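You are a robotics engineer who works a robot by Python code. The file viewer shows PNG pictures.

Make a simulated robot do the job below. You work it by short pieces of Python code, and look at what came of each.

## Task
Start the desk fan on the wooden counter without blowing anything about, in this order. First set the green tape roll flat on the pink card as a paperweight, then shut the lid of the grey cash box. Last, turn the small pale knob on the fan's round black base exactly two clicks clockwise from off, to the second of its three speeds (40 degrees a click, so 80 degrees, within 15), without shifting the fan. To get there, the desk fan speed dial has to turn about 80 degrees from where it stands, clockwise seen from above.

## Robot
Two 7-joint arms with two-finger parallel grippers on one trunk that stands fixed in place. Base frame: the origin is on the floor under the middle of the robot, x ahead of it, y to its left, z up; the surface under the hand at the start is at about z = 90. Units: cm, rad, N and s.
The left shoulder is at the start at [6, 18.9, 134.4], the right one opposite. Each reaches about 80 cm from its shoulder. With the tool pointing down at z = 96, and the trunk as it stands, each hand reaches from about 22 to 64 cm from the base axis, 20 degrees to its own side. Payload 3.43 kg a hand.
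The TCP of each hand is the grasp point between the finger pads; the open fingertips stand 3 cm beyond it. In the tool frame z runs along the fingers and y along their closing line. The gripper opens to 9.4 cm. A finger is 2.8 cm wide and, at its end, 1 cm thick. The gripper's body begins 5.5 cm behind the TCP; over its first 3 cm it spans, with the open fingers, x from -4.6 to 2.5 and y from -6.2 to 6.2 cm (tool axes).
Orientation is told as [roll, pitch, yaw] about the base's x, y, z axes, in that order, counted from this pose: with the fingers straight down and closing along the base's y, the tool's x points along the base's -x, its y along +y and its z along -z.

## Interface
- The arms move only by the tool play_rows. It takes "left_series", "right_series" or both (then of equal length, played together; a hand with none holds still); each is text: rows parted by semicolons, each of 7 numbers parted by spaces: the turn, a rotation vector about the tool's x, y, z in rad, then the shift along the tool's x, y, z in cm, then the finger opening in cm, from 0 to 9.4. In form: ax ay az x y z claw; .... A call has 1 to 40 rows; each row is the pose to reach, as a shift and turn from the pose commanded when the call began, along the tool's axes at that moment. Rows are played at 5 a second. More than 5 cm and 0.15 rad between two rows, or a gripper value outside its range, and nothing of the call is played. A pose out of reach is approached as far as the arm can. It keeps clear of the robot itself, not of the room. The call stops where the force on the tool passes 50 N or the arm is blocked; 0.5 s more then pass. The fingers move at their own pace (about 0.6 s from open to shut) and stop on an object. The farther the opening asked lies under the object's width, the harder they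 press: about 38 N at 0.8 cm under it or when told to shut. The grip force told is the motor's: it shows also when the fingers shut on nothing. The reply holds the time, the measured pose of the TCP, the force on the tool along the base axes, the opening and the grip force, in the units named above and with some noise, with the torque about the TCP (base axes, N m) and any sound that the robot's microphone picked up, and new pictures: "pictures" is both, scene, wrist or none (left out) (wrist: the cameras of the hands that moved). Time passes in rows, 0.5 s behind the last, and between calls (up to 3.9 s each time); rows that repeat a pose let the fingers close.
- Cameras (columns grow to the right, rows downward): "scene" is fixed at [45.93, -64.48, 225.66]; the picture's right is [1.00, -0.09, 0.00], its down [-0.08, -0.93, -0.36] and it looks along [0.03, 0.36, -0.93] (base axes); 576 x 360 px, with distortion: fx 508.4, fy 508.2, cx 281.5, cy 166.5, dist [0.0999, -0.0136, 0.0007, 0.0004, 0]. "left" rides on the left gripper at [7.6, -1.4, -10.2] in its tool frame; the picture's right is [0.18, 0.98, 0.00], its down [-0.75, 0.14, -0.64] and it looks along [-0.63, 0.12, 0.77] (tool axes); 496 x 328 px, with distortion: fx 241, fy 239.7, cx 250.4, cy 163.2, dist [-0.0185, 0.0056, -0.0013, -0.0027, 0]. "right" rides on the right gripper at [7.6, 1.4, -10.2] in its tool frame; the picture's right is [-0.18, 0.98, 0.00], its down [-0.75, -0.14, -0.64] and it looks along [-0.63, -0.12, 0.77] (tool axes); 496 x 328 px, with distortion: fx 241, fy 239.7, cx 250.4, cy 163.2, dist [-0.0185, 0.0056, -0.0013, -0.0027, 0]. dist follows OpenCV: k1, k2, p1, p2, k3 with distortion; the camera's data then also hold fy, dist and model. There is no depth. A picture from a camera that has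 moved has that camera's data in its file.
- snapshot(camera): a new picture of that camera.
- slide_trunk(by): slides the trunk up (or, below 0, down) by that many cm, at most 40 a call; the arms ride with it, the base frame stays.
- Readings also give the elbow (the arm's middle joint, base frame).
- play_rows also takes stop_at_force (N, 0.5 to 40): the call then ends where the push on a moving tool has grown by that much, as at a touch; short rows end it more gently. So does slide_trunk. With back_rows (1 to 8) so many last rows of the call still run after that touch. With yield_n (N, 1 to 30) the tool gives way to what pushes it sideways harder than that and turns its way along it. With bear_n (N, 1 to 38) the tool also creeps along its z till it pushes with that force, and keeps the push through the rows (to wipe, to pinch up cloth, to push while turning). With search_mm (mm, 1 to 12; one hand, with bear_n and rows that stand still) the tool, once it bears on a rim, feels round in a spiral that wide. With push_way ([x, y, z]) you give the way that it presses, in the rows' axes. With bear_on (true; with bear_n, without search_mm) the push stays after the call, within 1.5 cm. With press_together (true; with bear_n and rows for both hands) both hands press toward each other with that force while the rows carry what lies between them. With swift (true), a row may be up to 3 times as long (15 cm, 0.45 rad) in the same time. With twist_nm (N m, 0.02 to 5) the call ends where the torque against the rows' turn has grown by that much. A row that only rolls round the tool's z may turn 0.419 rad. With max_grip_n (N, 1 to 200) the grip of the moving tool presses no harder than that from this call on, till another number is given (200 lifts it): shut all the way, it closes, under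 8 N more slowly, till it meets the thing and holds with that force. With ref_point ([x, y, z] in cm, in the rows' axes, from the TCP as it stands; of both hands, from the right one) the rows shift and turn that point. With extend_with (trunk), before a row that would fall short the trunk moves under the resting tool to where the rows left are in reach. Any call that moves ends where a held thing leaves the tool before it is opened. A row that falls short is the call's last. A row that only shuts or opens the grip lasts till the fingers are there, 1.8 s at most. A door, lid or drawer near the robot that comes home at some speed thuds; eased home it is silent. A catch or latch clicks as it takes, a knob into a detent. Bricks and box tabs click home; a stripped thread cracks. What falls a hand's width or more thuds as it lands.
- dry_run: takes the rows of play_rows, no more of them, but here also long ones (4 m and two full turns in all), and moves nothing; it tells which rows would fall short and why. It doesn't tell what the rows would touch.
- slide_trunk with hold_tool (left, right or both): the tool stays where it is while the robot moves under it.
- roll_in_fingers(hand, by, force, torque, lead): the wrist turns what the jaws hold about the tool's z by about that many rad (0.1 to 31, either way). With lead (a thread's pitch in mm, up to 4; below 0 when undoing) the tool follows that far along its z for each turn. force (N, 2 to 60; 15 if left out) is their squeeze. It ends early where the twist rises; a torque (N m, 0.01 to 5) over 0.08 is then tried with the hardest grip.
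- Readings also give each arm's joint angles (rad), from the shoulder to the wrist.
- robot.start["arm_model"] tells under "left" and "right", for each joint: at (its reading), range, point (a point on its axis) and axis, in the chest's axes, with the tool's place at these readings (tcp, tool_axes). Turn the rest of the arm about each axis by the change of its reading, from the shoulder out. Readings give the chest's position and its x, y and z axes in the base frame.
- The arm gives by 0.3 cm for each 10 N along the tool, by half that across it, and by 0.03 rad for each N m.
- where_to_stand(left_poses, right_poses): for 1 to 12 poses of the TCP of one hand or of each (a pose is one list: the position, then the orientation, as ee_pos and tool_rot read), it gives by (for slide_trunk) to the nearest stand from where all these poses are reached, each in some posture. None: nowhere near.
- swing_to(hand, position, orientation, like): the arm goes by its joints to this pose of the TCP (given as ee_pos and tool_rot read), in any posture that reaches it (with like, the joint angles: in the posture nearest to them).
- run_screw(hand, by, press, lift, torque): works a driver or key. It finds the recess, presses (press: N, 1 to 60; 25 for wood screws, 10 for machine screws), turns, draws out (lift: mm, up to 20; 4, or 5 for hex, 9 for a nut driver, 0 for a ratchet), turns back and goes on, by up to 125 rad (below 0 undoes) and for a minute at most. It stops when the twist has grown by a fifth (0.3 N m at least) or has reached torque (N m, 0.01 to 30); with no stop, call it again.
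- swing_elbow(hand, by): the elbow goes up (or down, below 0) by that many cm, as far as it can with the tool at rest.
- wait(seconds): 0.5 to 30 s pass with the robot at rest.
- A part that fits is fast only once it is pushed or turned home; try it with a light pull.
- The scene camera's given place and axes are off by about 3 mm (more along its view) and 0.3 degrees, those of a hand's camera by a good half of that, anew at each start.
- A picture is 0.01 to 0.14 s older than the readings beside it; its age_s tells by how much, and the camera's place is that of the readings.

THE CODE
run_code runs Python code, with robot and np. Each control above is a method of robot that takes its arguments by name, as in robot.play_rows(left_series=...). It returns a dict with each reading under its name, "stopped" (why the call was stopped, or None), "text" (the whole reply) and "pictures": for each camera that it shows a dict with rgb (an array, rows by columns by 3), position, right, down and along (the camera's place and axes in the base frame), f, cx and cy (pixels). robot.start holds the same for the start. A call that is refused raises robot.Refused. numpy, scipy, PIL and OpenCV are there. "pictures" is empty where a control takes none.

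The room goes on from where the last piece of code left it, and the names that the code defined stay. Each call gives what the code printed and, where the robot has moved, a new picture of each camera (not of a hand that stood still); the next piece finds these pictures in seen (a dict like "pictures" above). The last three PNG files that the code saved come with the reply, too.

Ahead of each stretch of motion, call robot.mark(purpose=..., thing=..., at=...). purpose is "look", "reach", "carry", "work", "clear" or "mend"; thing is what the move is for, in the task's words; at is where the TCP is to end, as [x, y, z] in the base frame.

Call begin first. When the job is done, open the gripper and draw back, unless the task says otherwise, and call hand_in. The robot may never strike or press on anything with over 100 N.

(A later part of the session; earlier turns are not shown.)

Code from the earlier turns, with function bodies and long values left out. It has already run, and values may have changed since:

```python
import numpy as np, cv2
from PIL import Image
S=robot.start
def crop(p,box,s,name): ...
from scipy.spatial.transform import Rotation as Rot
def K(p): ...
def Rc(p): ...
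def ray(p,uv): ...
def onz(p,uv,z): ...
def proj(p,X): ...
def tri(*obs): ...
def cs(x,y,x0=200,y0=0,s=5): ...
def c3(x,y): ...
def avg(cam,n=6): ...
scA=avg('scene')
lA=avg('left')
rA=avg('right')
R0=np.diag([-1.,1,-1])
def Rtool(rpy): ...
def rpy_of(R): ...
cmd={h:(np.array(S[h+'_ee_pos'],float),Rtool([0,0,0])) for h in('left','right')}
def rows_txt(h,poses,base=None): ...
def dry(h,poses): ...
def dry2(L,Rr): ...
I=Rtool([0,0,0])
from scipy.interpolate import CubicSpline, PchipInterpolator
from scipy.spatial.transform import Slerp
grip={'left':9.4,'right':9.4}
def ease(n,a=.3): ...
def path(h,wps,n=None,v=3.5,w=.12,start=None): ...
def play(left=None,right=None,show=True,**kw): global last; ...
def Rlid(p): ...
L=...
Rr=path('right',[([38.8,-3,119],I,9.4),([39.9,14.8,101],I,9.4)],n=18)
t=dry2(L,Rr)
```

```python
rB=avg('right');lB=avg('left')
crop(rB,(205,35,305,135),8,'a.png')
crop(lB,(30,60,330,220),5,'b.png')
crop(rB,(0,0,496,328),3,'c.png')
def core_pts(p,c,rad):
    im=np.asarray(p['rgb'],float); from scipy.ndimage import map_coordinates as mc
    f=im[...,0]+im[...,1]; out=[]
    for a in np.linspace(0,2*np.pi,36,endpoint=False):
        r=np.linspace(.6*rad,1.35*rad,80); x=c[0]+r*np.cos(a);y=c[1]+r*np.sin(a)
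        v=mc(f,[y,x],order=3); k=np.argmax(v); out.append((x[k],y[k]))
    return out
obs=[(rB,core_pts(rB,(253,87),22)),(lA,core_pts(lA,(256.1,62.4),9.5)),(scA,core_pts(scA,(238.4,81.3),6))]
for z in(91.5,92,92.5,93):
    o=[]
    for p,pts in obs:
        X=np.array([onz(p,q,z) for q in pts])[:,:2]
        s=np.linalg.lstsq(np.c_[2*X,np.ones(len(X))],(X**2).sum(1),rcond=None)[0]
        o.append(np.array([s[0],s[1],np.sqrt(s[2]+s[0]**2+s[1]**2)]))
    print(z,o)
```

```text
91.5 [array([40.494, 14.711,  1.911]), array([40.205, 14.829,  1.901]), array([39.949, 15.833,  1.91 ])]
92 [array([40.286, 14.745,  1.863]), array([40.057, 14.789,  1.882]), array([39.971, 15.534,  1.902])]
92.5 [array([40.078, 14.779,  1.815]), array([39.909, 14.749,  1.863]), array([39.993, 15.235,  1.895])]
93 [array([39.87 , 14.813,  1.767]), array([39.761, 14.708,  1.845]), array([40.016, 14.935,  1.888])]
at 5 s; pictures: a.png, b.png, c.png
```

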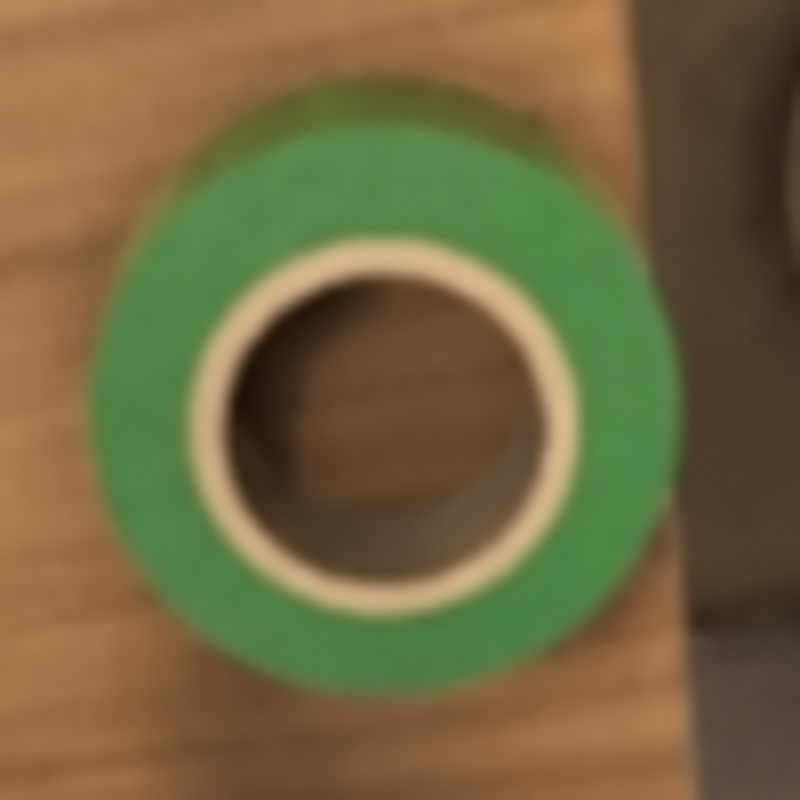

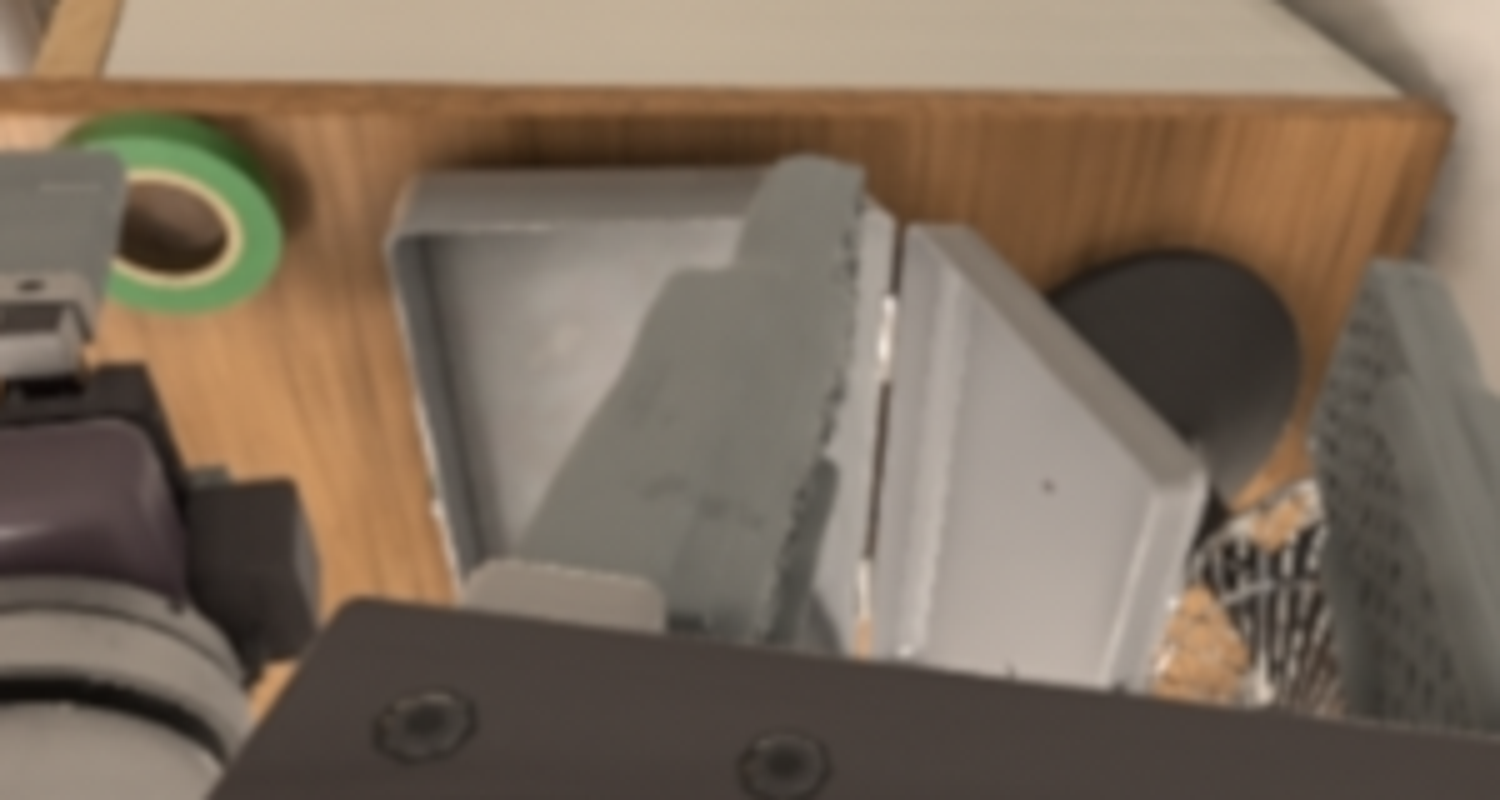

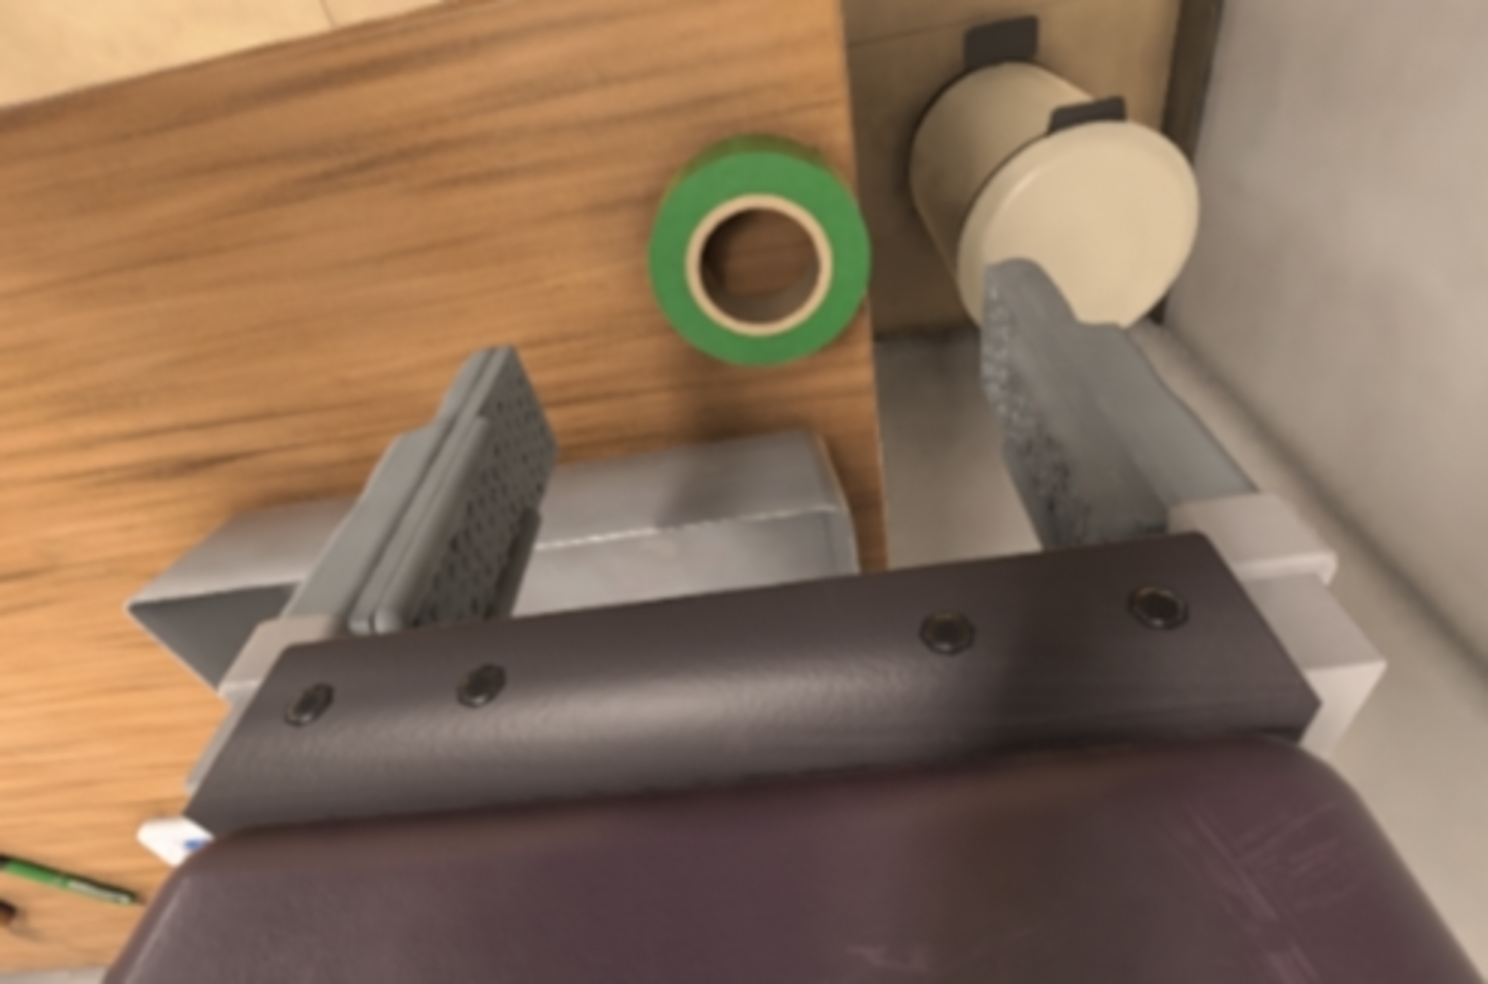

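```python
G=[40.3,14.78,93.55]
robot.mark(purpose='reach',thing='green tape roll',at=G)
P=path('right',[(G,I,8.6)],n=6)
r=play(right=P+[(G,I,5.0)]*2,max_grip_n=20)
```

```text
time_s: 7.8
left_ee_pos: [54.94, 30.0, 125.95]
left_tool_rot: [0.434, 0.001, -1.57]
left_contact_force: [-0.1, -1.1, -1.2]
left_mean force: [0.02, 0.11, 0.09]
left_wrist_torque: [0.03, 0.01, -0.01]
left_grip_width: 6.01
left_grasp_force: 0.0
left_joint angles: [0.267, 0.508, 0.031, 1.756, 0.262, 0.435, -2.053]
left_elbow: [24.22, 23.85, 160.12]
right_ee_pos: [40.31, 14.86, 93.51]
right_tool_rot: [-0.003, 0.001, 0.001]
right_contact_force: [0.1, -0.5, 0.2]
right_mean force: [-0.08, 0.05, 0.01]
right_wrist_torque: [0.0, -0.02, -0.02]
right_grip_width: 6.04
right_grasp_force: 18.4
right_joint angles: [-0.778, 1.335, 0.148, 1.145, -0.003, 0.515, 0.782]
right_elbow: [28.49, 3.41, 136.14]
right joints allow a turn about the tool's z of: [2.094, -3.665]
trunk travel left (down, up): [-91.6, 7.4]
chest position: [0.2, 0.21, 134.39]
chest axes: [[1.0, 0.0, -0.0019], [0.0, 1.0, -0.0015], [0.0019, 0.0015, 1.0]]
at 8 s; pictures: scene, right
```

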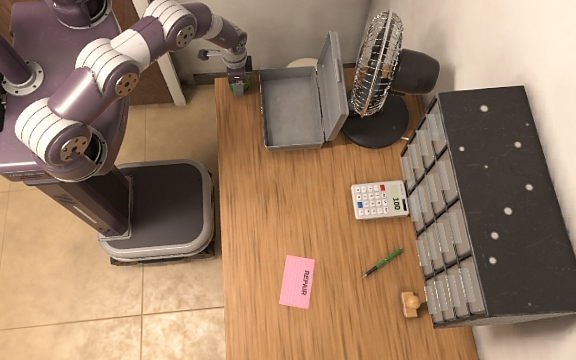

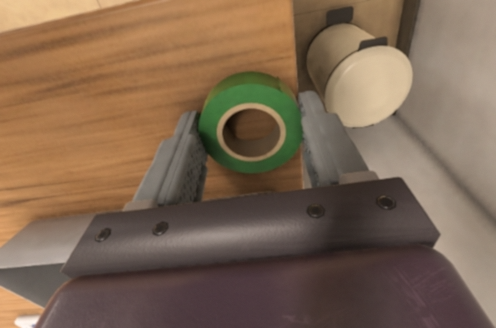

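```python
robot.mark(purpose='carry',thing='green tape roll',at=[51.75,-44.7,93.6])
P=path('right',[([40.2,13.8,98.5],I,5),([40.2,3,101.5],I,5),([43,-18,101.5],I,5),([51,-42,99],I,5),([51.75,-44.7,95.2],I,5)],v=3.8)
t=dry('right',P);print(len(P),t)
if 'every row' in t: r=play(right=P)
```

```text
24 every row is in reach
time_s: 13.6
left_ee_pos: [54.77, 29.79, 125.87]
left_tool_rot: [0.434, 0.003, -1.57]
left_contact_force: [0.5, -0.2, 1.2]
left_wrist_torque: [0.0, 0.01, -0.03]
left_grip_width: 6.01
left_grasp_force: 0.1
left_joint angles: [0.269, 0.508, 0.033, 1.758, 0.264, 0.435, -2.056]
left_elbow: [24.15, 23.92, 160.0]
right_ee_pos: [51.78, -44.6, 95.31]
right_tool_rot: [-0.001, -0.001, 0.001]
right_contact_force: [0.4, -0.8, -0.4]
right_wrist_torque: [-0.01, -0.03, 0.01]
right_grip_width: 6.04
right_grasp_force: 18.8
right_joint angles: [0.513, 1.433, 0.084, 0.904, -0.002, 0.719, -0.511]
right_elbow: [33.67, -34.41, 133.86]
right joints allow a turn about the tool's z of: [3.491, -2.443]
trunk travel left (down, up): [-91.6, 7.4]
chest position: [0.39, -0.11, 134.33]
chest axes: [[1.0, 0.0, -0.0023], [0.0, 1.0, 0.0006], [0.0023, -0.0006, 1.0]]
at 14 s; pictures: scene, right
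```

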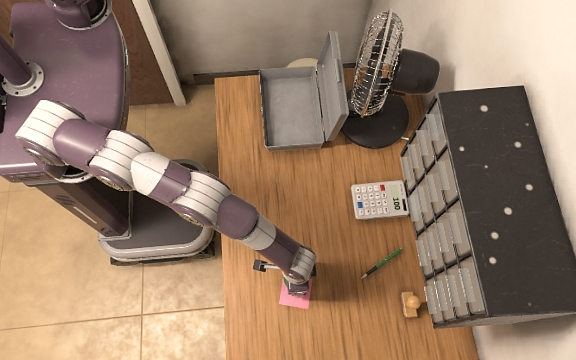

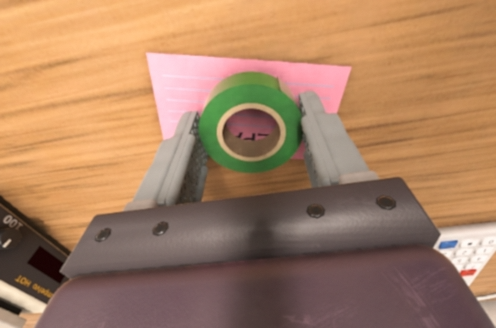

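```python
p=seen['right']; a=onz(p,(146,52.5),90.05); b=onz(p,(351,66.5),90.05)
e=(b-a)/np.linalg.norm(b-a); c=(a+b)/2+3.8*np.array([e[1],-e[0],0]); print(a,b,np.linalg.norm(b-a),c)
tc=onz(p,(251,132),91.9+1.8); print('tape',tc)
tgt=cmd['right'][0].copy(); d=(c-tc)[:2]; print(d)
if np.linalg.norm(d)<1: tgt[:2]+=d
tgt[2]=93.3
P=path('right',[(tgt,I,5)],n=6)
r=play(right=P,stop_at_force=3)
```

```text
[ 47.09  -50.274  90.05 ] [ 50.215 -37.946  90.05 ] 12.717682656774304 [ 52.336 -45.044  90.05 ]
tape [ 51.584 -44.637  93.7  ]
[ 0.752 -0.407]
time_s: 15.4
left_ee_pos: [54.78, 29.8, 125.86]
left_tool_rot: [0.434, 0.003, -1.57]
left_contact_force: [-1.1, 0.1, -0.4]
left_wrist_torque: [-0.03, -0.02, -0.02]
left_grip_width: 6.01
left_grasp_force: 0.1
left_joint angles: [0.269, 0.508, 0.033, 1.756, 0.264, 0.435, -2.056]
left_elbow: [24.15, 23.92, 160.0]
right_ee_pos: [52.26, -44.97, 93.75]
right_tool_rot: [-0.001, 0.003, 0.0]
right_contact_force: [-0.2, 0.6, 1.1]
right_wrist_torque: [0.06, 0.04, -0.02]
right_grip_width: 6.04
right_grasp_force: 18.4
right_joint angles: [0.513, 1.524, 0.049, 0.808, -0.002, 0.761, -0.513]
right_elbow: [33.8, -34.45, 131.79]
right joints allow a turn about the tool's z of: [3.491, -2.443]
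trunk travel left (down, up): [-91.6, 7.4]
chest position: [0.39, -0.1, 134.33]
chest axes: [[1.0, 0.0, -0.0022], [0.0, 1.0, 0.0005], [0.0022, -0.0005, 1.0]]
stopped in row 6 (right hand): the force on the tool changed by as much as was asked; the commanded pose now lies on the row's line, as far along as the tool got
at 15 s; pictures: scene, right
```

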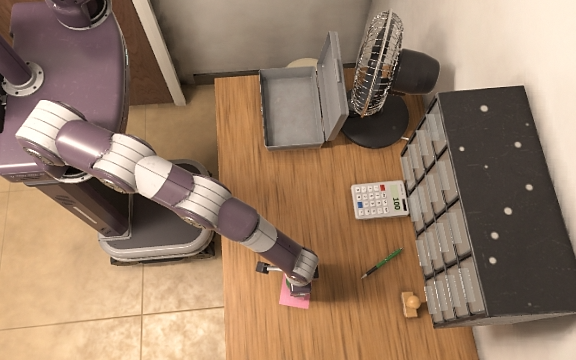

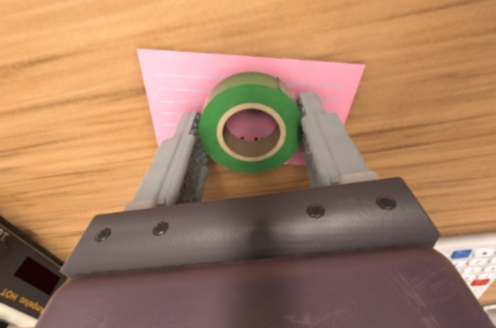

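```python
def Rfw(pitch,yaw,roll=0): return Rot.from_euler('z',np.radians(yaw)).as_matrix()@Rot.from_euler('y',-np.radians(pitch)).as_matrix()@Rtool([0,0,np.radians(roll)])
p0,Rr0=cmd['right']
E=[56,-31,109]
robot.mark(purpose='clear',thing='green tape roll',at=E)
P=[(p0,Rr0,8.6)]+path('right',[(p0+[0,0,5],Rr0,9.0),(E,Rfw(48,55),9.0)],start=(p0,Rr0,8.6))
t=dry('right',P);print(len(P),t)
if 'every row' in t: r=play(right=P)
```

```text
17 every row is in reach
time_s: 19.5
left_ee_pos: [54.76, 29.8, 125.87]
left_tool_rot: [0.434, 0.003, -1.57]
left_contact_force: [0.4, -1.0, -0.7]
left_wrist_torque: [0.0, 0.0, -0.02]
left_grip_width: 6.01
left_grasp_force: 0.0
left_joint angles: [0.269, 0.508, 0.033, 1.756, 0.264, 0.435, -2.056]
left_elbow: [24.15, 23.92, 160.0]
right_ee_pos: [56.04, -31.1, 109.11]
right_tool_rot: [-0.001, -0.841, 0.96]
right_contact_force: [0.1, -0.3, 0.8]
right_wrist_torque: [0.01, 0.03, -0.01]
right_grip_width: 8.93
right_grasp_force: 0.0
right_joint angles: [0.541, 0.974, 0.403, 1.152, 1.143, 0.956, -2.367]
right_elbow: [31.34, -34.2, 143.07]
right joints allow a turn about the tool's z of: [5.411, -0.698]
trunk travel left (down, up): [-91.6, 7.4]
chest position: [0.38, -0.1, 134.33]
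chest axes: [[1.0, 0.0, -0.0021], [0.0, 1.0, 0.0005], [0.0021, -0.0005, 1.0]]
at 19 s; pictures: scene, right
```

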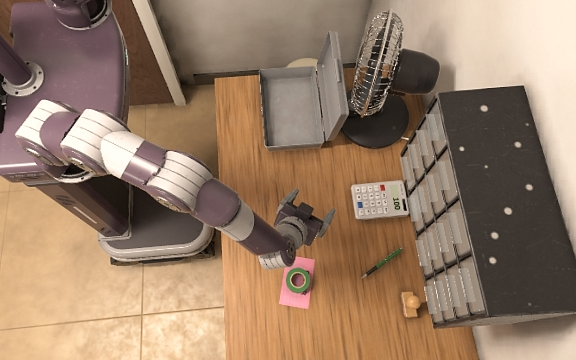

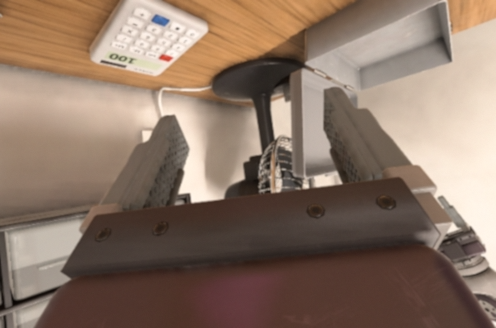

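```python
rC=avg('right');lC=avg('left');scC=avg('scene')
def cropg(p,box,s,name,gam=1.0):
    q=dict(p);q['rgb']=255*(np.asarray(p['rgb'],float)/255)**gam; crop(q,box,s,name)
cropg(rC,(200,0,460,210),5,'a.png',.65)
cropg(rC,(230,45,340,125),12,'b.png',.5)
cropg(scC,(250,20,370,160),8,'c.png',.8)
```

```text
at 19 s; pictures: a.png, b.png, c.png
```

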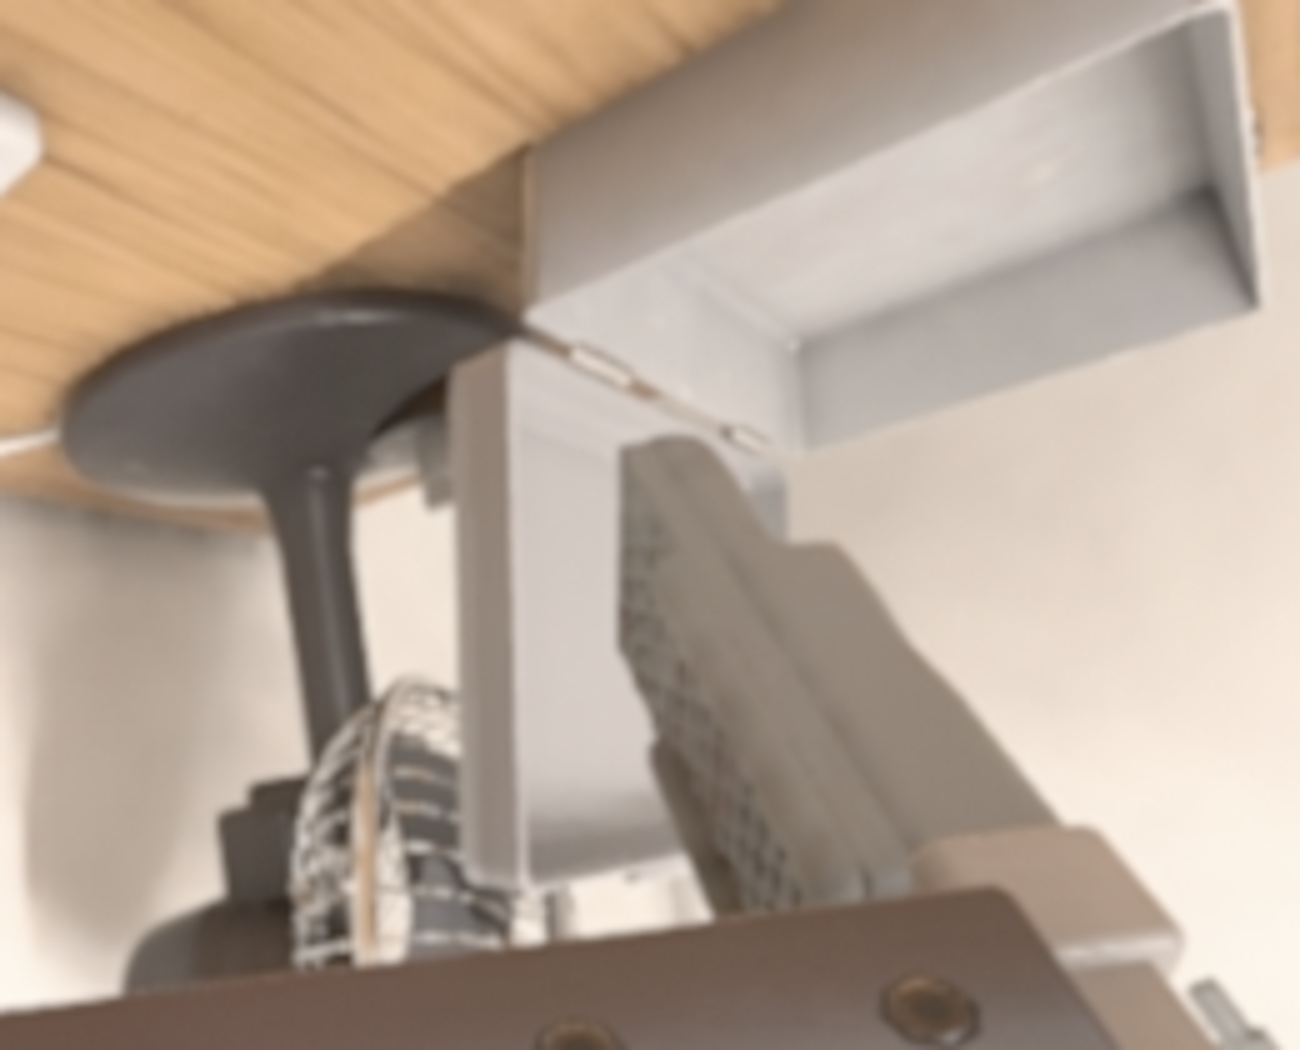

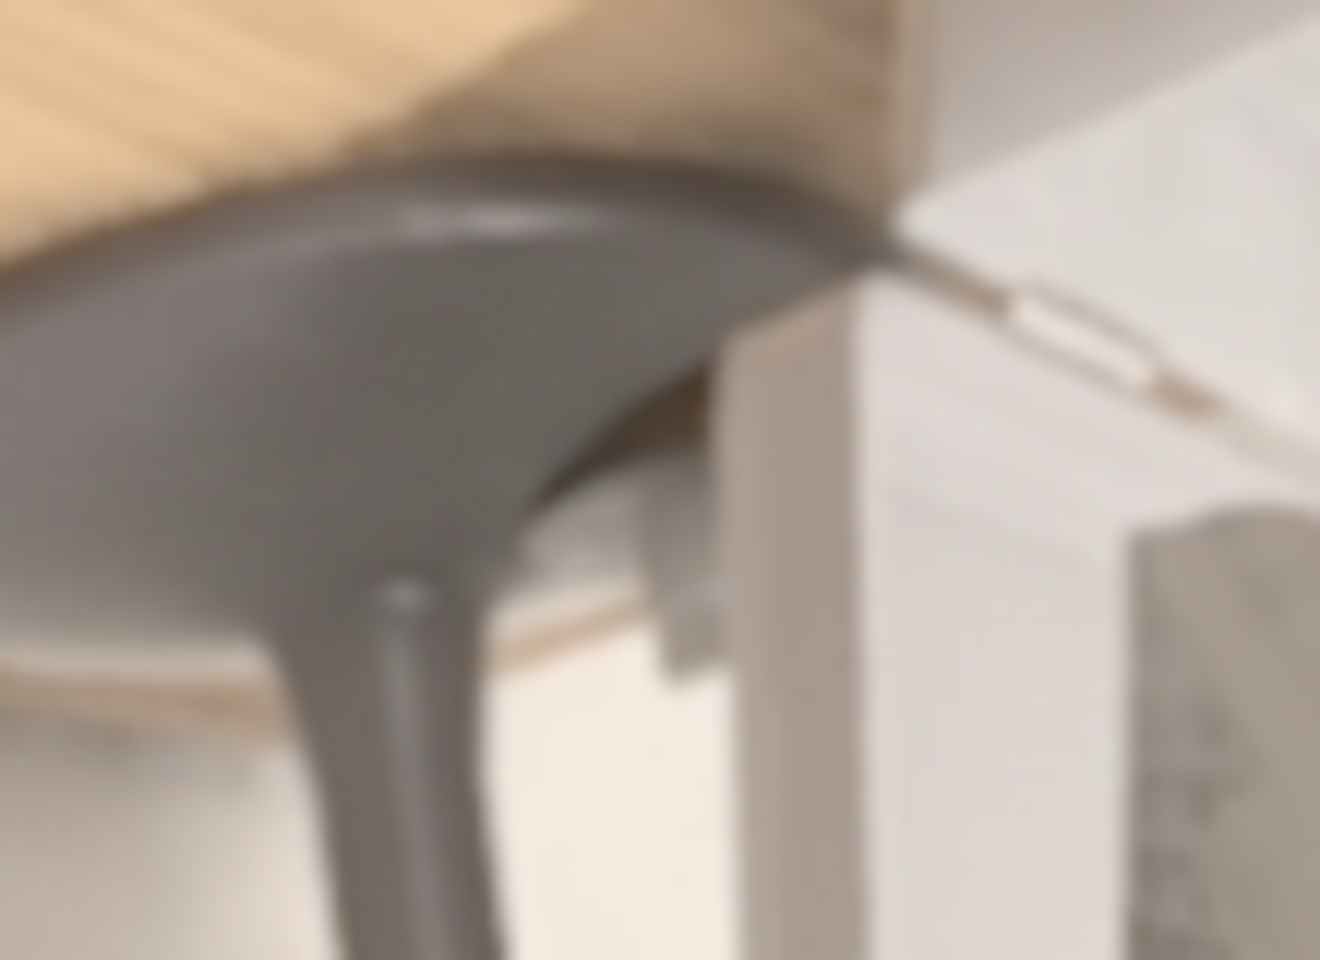

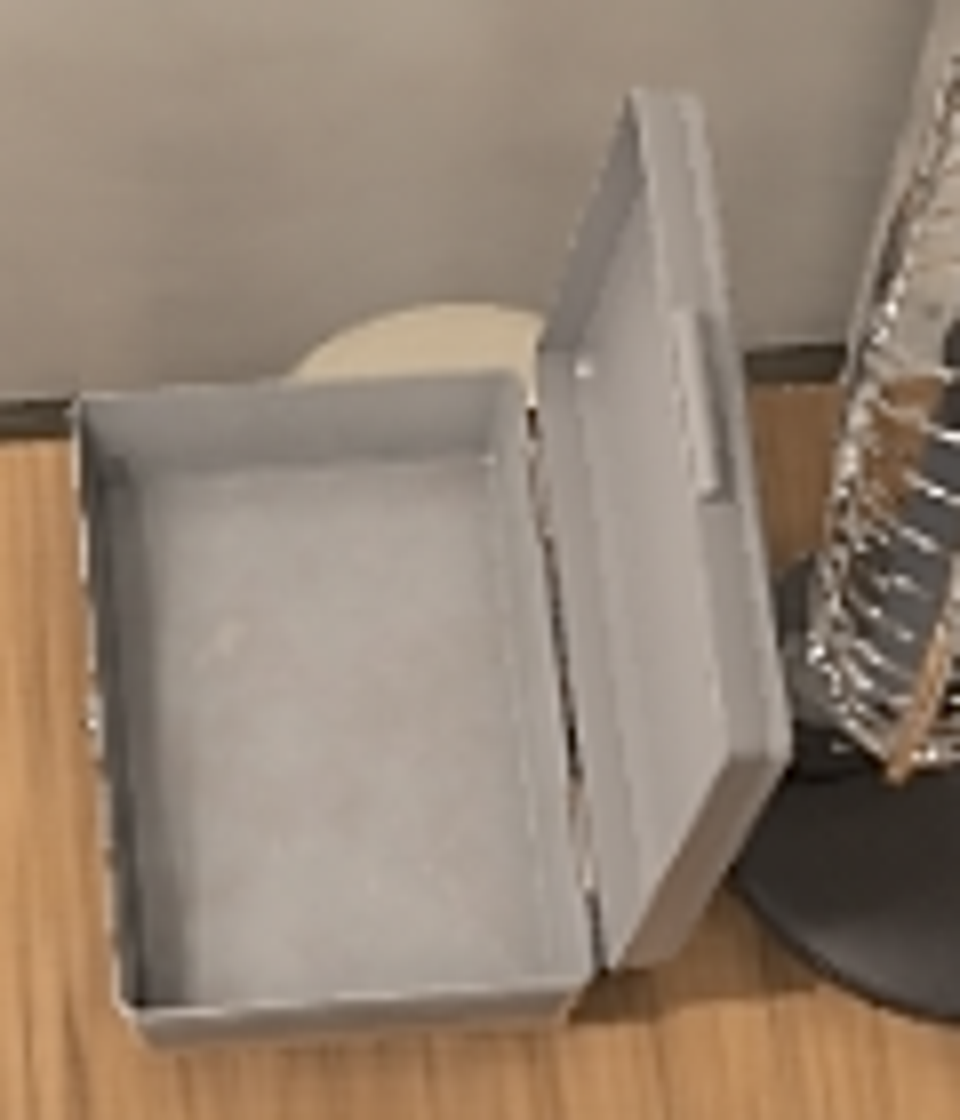

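```python
s8=lambda x,y:cs(x,y,250,20,8); r5=lambda x,y:cs(x,y,200,0,5); l5=lambda x,y:cs(x,y,30,60,5)
print('FL',tri((scC,s8(76,398)),(rC,r5(1260,305)),(lB,l5(389,238)),(rB,c3(848,508)),(rA,c3(1356,143)),(lA,c3(772,299))))
print('FL hand',tri((rC,r5(1260,305)),(lB,l5(389,238)),(rB,c3(848,508)),(rA,c3(1356,143)),(lA,c3(772,299))))
print('FR',tri((scC,s8(123,1012)),(rC,r5(1232,5)),(rB,c3(127,607)),(rA,c3(924,213)),(lA,c3(407,240))))
print('BR',tri((scC,s8(592,975)),(rC,r5(523,315)),(rA,c3(933,430))))
print('BL',tri((scC,s8(520,370)),(rC,r5(800,455)),(lB,l5(895,220)),(lA,c3(737,477)),(rA,c3(1281,384))))
print('hingeL',tri((rC,r5(746,437)),(lB,l5(886,330)),(lA,c3(668,472))))
print('hingeR',tri((rC,r5(602,366)),(lB,l5(864,592)),(scC,s8(580,850))))
print('lid rim TL',tri((scC,s8(632,90)),(lB,l5(1156,486)),(rA,c3(1424,579))))
print('lid out TL',tri((scC,s8(699,94)),(lB,l5(1207,470))))
print('lid rim TR',tri((scC,s8(730,758)),(rC,r5(524,885))))
print('lid out TR',tri((scC,s8(790,762)),(rC,r5(466,878))))
print('lid rim BL',tri((scC,s8(538,352)),(lB,l5(908,227)),(lA,c3(733,490)),(rA,c3(1283,397))))
print('lid rim BR',tri((scC,s8(612,968)),(rC,r5(511,340))))
print('lid out BR',tri((scC,s8(670,960)),(rC,r5(450,368))))
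# cage rim circle fit
from scipy.optimize import least_squares
rimobs=[(scC,cs(*q)) for q in[(956,43),(945,120),(925,210),(900,300),(875,390),(848,480),(825,550),(810,588)]]+[(rC,r5(*q)) for q in[(367,950),(365,860),(366,780),(378,715),(405,680)]]
def circ(x,n=720):
    c=x[:3];nn=np.array([np.cos(x[3])*np.cos(x[4]),np.sin(x[3])*np.cos(x[4]),np.sin(x[4])]);a=np.cross(nn,[0,0,1]);a/=np.linalg.norm(a);b=np.cross(nn,a)
    t=np.linspace(0,2*np.pi,n)[:,None];return c+x[5]*(np.cos(t)*a+np.sin(t)*b)
def res(x):
    C=circ(x,3000);o=[np.min(np.linalg.norm(proj(p,C)-q,axis=1)) for p,q in rimobs]
    U=proj(scC,C); o+=[U[:,1].min()-cs(956,43)[1],U[:,1].max()-cs(810,588)[1]]
    U=proj(rC,C); o+=[U[:,1].min()-r5(405,678)[1]]
    return o
f=least_squares(res,[76,0,120,-.3,0,13],diff_step=1e-3);cage=f.x;print(cage,np.round(f.fun,1))
print('knob',tri((scC,cs(400,410,320,70,12)),(rC,cs(720,560,230,45,12))))
```

```text
FL (array([46.68, 16.35, 95.19]), [0.69, 0.16, 0.05, 0.1, 0.43, 0.33])
FL hand (array([46.77, 16.21, 95.01]), [0.07, 0.08, 0.14, 0.25, 0.29])
FR (array([46.54, -8.19, 95.39]), [0.44, 0.12, 0.2, 0.48, 0.07])
BR (array([62.88, -8.24, 95.21]), [0.47, 0.25, 0.34])
BL (array([63.02, 16.45, 95.19]), [0.35, 0.04, 0.19, 0.39, 0.41])
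hingeL (array([63.37, 11.03, 94.96]), [0.25, 0.28, 0.28])
hingeR (array([63.08, -2.98, 95.4 ]), [0.16, 0.05, 0.17])
lid rim TL (array([ 65.89,  16.3 , 111.78]), [0.49, 0.07, 0.5])
lid out TL (array([ 67.83,  16.53, 111.61]), [0.08, 0.08])
lid rim TR (array([ 65.87,  -8.07, 111.83]), [0.11, 0.11])
lid out TR (array([ 67.79,  -8.18, 111.42]), [0.12, 0.12])
lid rim BL (array([63.58, 16.41, 96.02]), [0.54, 0.14, 0.23, 0.49])
lid rim BR (array([63.65, -7.79, 95.54]), [0.21, 0.21])
lid out BR (array([65.76, -7.75, 95.58]), [0.29, 0.29])
[ 75.538   2.459 116.567  -0.383   0.046  13.422] [ 0.9  0.1  0.7  0.5  0.3  0.1  0.5  0.9  1.2  0.1  0.3  1.   0.2 -0.2
  0.4  0.3]
knob (array([72.97,  3.71, 94.15]), [0.23, 0.23])
at 19 s; pictures: none, as the robot has not moved
```

```python
H=np.array([63.25,12.8,95.25]);LL=16.75
def lidpose(th,p,s=2.2,ma=.5,mb=.6):
    t,q=np.radians(th),np.radians(p); u=np.array([-np.cos(t),0,np.sin(t)]);w=np.array([np.sin(t),0,np.cos(t)])
    z=np.array([np.sin(q),0,-np.cos(q)]);n=np.array([np.cos(q),0,np.sin(q)]);d=q-(np.pi/2-t)
    M=H+LL*u+w; a=np.cos(d)+ma; b=(np.cos(d) if d>0 else (1+s*abs(np.sin(d)))/np.cos(d))+mb
    return (M+(b-a)/2*n-(3-s)*z,Rlid(p),a+b)
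pit=lambda th: np.interp(th,[8,99],[52,25])
A=lidpose(99,25,ma=1.2,mb=1.2)
for th in(99,80,60,40,20,8): print(th,lidpose(th,pit(th))[0],lidpose(th,pit(th))[2])
pre=(A[0]-6*A[1][:,2]+[0,.6,0],A[1],5)
P=path('left',[pre,A],v=3.2)
t=dry('left',P+[lidpose(th,pit(th)) for th in(90,70,50,30,20,8)]);print(len(P),t)
if 'every row' in t:
    robot.mark(purpose='reach',thing='lid of the grey cash box',at=list(A[0]))
    r=play(left=P)
```

```text
99 [ 66.565  12.8   112.384] 2.7580751451100833
80 [ 60.962  12.8   112.633] 2.971659800855367
60 [ 55.305  12.8   110.928] 3.086859914560111
40 [ 50.671  12.8   107.51 ] 3.3894944720989817
20 [ 47.623  12.8   102.866] 3.974549032320931
8 [46.682 12.8   99.718] 4.390896534380866
11 every row is in reach
time_s: 22.8
left_ee_pos: [66.29, 12.84, 112.13]
left_tool_rot: [0.436, 0.006, -1.569]
left_contact_force: [-0.2, 0.8, -0.8]
left_wrist_torque: [-0.01, -0.02, -0.02]
left_grip_width: 4.18
left_grasp_force: 0.1
left_joint angles: [-0.117, 1.047, 0.028, 1.239, -0.141, 0.396, -1.335]
left_elbow: [35.18, 15.47, 146.76]
right_ee_pos: [56.01, -31.16, 108.98]
right_tool_rot: [-0.001, -0.841, 0.96]
right_contact_force: [-0.1, -0.2, -0.4]
right_wrist_torque: [0.0, 0.01, 0.03]
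right_grip_width: 8.93
right_grasp_force: 0.0
right_joint angles: [0.541, 0.97, 0.405, 1.154, 1.145, 0.955, -2.368]
right_elbow: [31.34, -34.2, 143.07]
left joints allow a turn about the tool's z of: [1.571, -4.363]
trunk travel left (down, up): [-91.6, 7.4]
chest position: [0.43, -0.15, 134.33]
chest axes: [[1.0, 0.0, -0.0026], [0.0, 1.0, 0.0009], [0.0026, -0.0009, 1.0]]
at 23 s; pictures: scene, left
```

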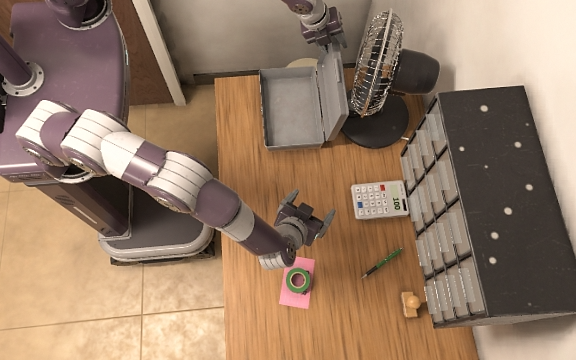

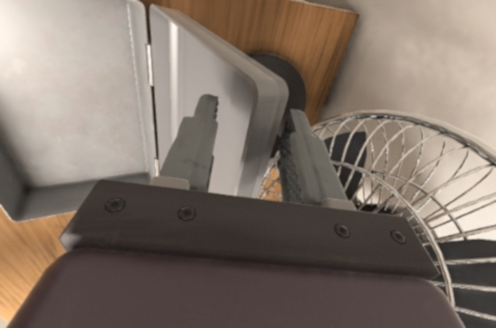

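```python
from PIL import ImageDraw
lD=avg('left')
def overlay(p,lines,box,s,name,gam=1.0,cols=None):
    a=(255*(np.asarray(p['rgb'],float)/255)**gam).astype(np.uint8)
    im=Image.fromarray(a).crop(box); im=im.resize((im.width*s,im.height*s),Image.BICUBIC); d=ImageDraw.Draw(im)
    for i,Ln in enumerate(lines):
        U=proj(p,Ln); U=(U-np.array(box[:2])+.5)*s-.5
        d.line([tuple(u) for u in U],fill=(cols[i] if cols else (255,0,0)),width=1)
    im.save(name)
def lidlines(th):
    t=np.radians(th);u=np.array([-np.cos(t),0,np.sin(t)]);w=np.array([np.sin(t),0,np.cos(t)])
    f=lambda a,b,y:np.array([H[0],y,H[2]])+a*u+b*w
    o=[[f(.3,0,y),f(LL,0,y),f(LL,2,y),f(.3,2,y),f(.3,0,y)] for y in(16.35,-8.2)]
    o+=[[f(LL,b,16.35),f(LL,b,-8.2)] for b in(0,2)]
    o+=[[[46.6,16.35,95.1],[63,16.35,95.1],[63,-8.2,95.1],[46.6,-8.2,95.1],[46.6,16.35,95.1]]]
    return o
overlay(lD,lidlines(99)+[circ(cage)[::5]],(0,0,496,328),3,'a.png',.8)
```

```text
at 23 s; pictures: a.png
```

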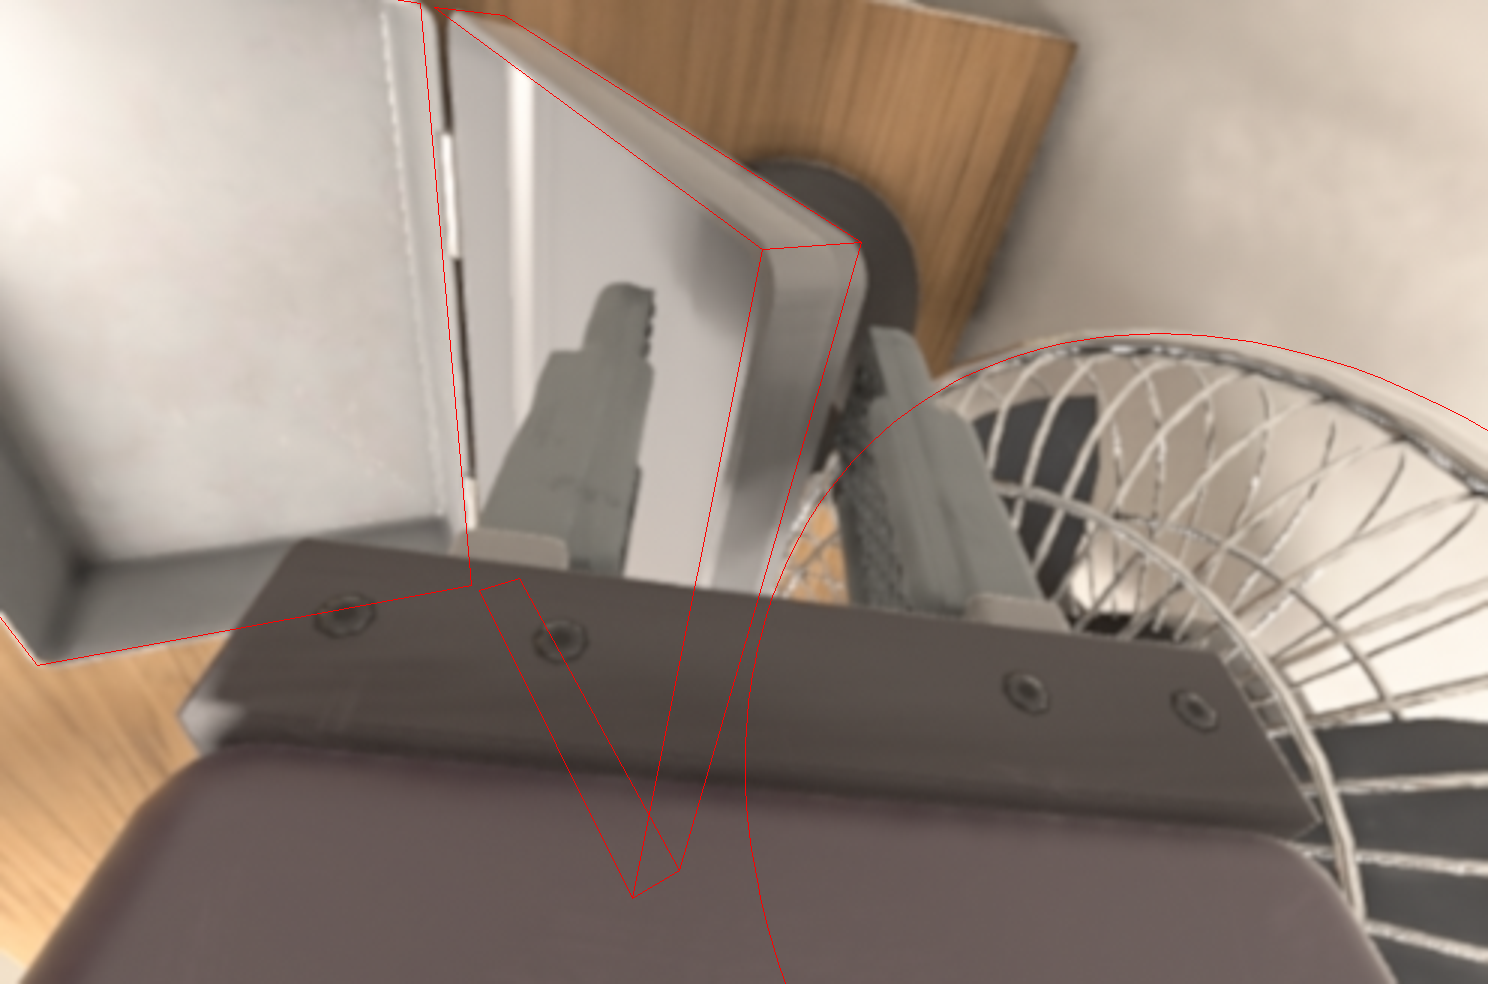

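```python
ths=99+(24-99)*ease(20,.2)
P=[lidpose(th,pit(th),ma=.55,mb=.6) for th in ths]
robot.mark(purpose='work',thing='lid of the grey cash box',at=[45.5,12.8,98.8])
r=play(left=P,stop_at_force=8)
scD=robot.snapshot(camera='right')
```

```text
time_s: 32.2
left_ee_pos: [47.93, 12.85, 103.85]
left_tool_rot: [0.817, 0.001, -1.571]
left_contact_force: [-1.4, -0.1, -2.3]
left_wrist_torque: [0.03, 0.06, -0.02]
left_grip_width: 3.77
left_grasp_force: 0.8
left_joint angles: [-0.22, 0.164, 1.648, 1.077, -2.845, 0.576, 1.471]
left_elbow: [22.92, 14.91, 143.02]
right_ee_pos: [56.03, -31.15, 109.0]
right_tool_rot: [-0.001, -0.841, 0.96]
right_contact_force: [0.2, 0.0, -0.4]
right_wrist_torque: [-0.03, 0.01, 0.03]
right_grip_width: 8.93
right_grasp_force: 0.1
right_joint angles: [0.539, 0.977, 0.421, 1.131, 1.143, 0.955, -2.365]
right_elbow: [31.34, -34.2, 143.07]
left joints allow a turn about the tool's z of: [4.363, -1.571]
trunk travel left (down, up): [-91.6, 7.4]
chest position: [0.21, -0.13, 134.69]
chest axes: [[1.0, 0.0, -0.0018], [0.0, 1.0, 0.0011], [0.0018, -0.0011, 1.0]]
at 32 s; pictures: scene, left
```

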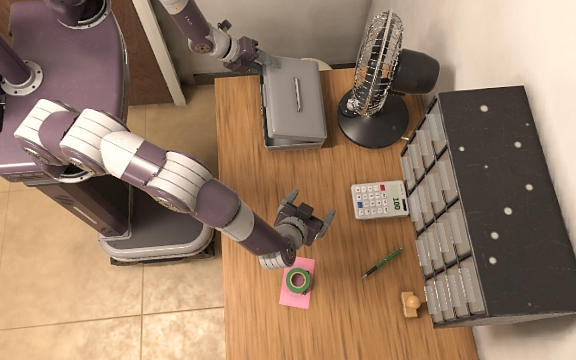

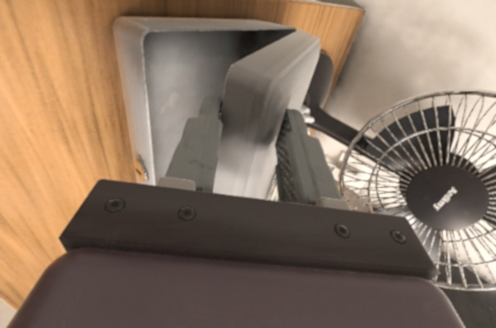

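```python
lE=avg('left');rE=avg('right');scE=avg('scene')
def finglines(pos,R,g):
    o=[]
    for sg in(-1,1):
        o.append([pos+R@np.array(v) for v in[(1.4,sg*g/2,-3),(1.4,sg*g/2,3),(1.4,sg*(g/2+1),3),(-1.4,sg*(g/2+1),3),(-1.4,sg*g/2,3),(1.4,sg*g/2,3),(-1.4,sg*g/2,3),(-1.4,sg*g/2,-3)]])
    return o
FL=finglines(np.array(last['left_ee_pos']),Rtool(last['left_tool_rot']),3.77)
overlay(lE,lidlines(22)+FL,(100,0,380,220),5,'a.png',.8)
overlay(rE,lidlines(22)+FL,(196,0,496,200),5,'b.png',.7)
cropg(scE,(325,75,415,155),12,'c.png',.6)
```

```text
at 32 s; pictures: a.png, b.png, c.png
```

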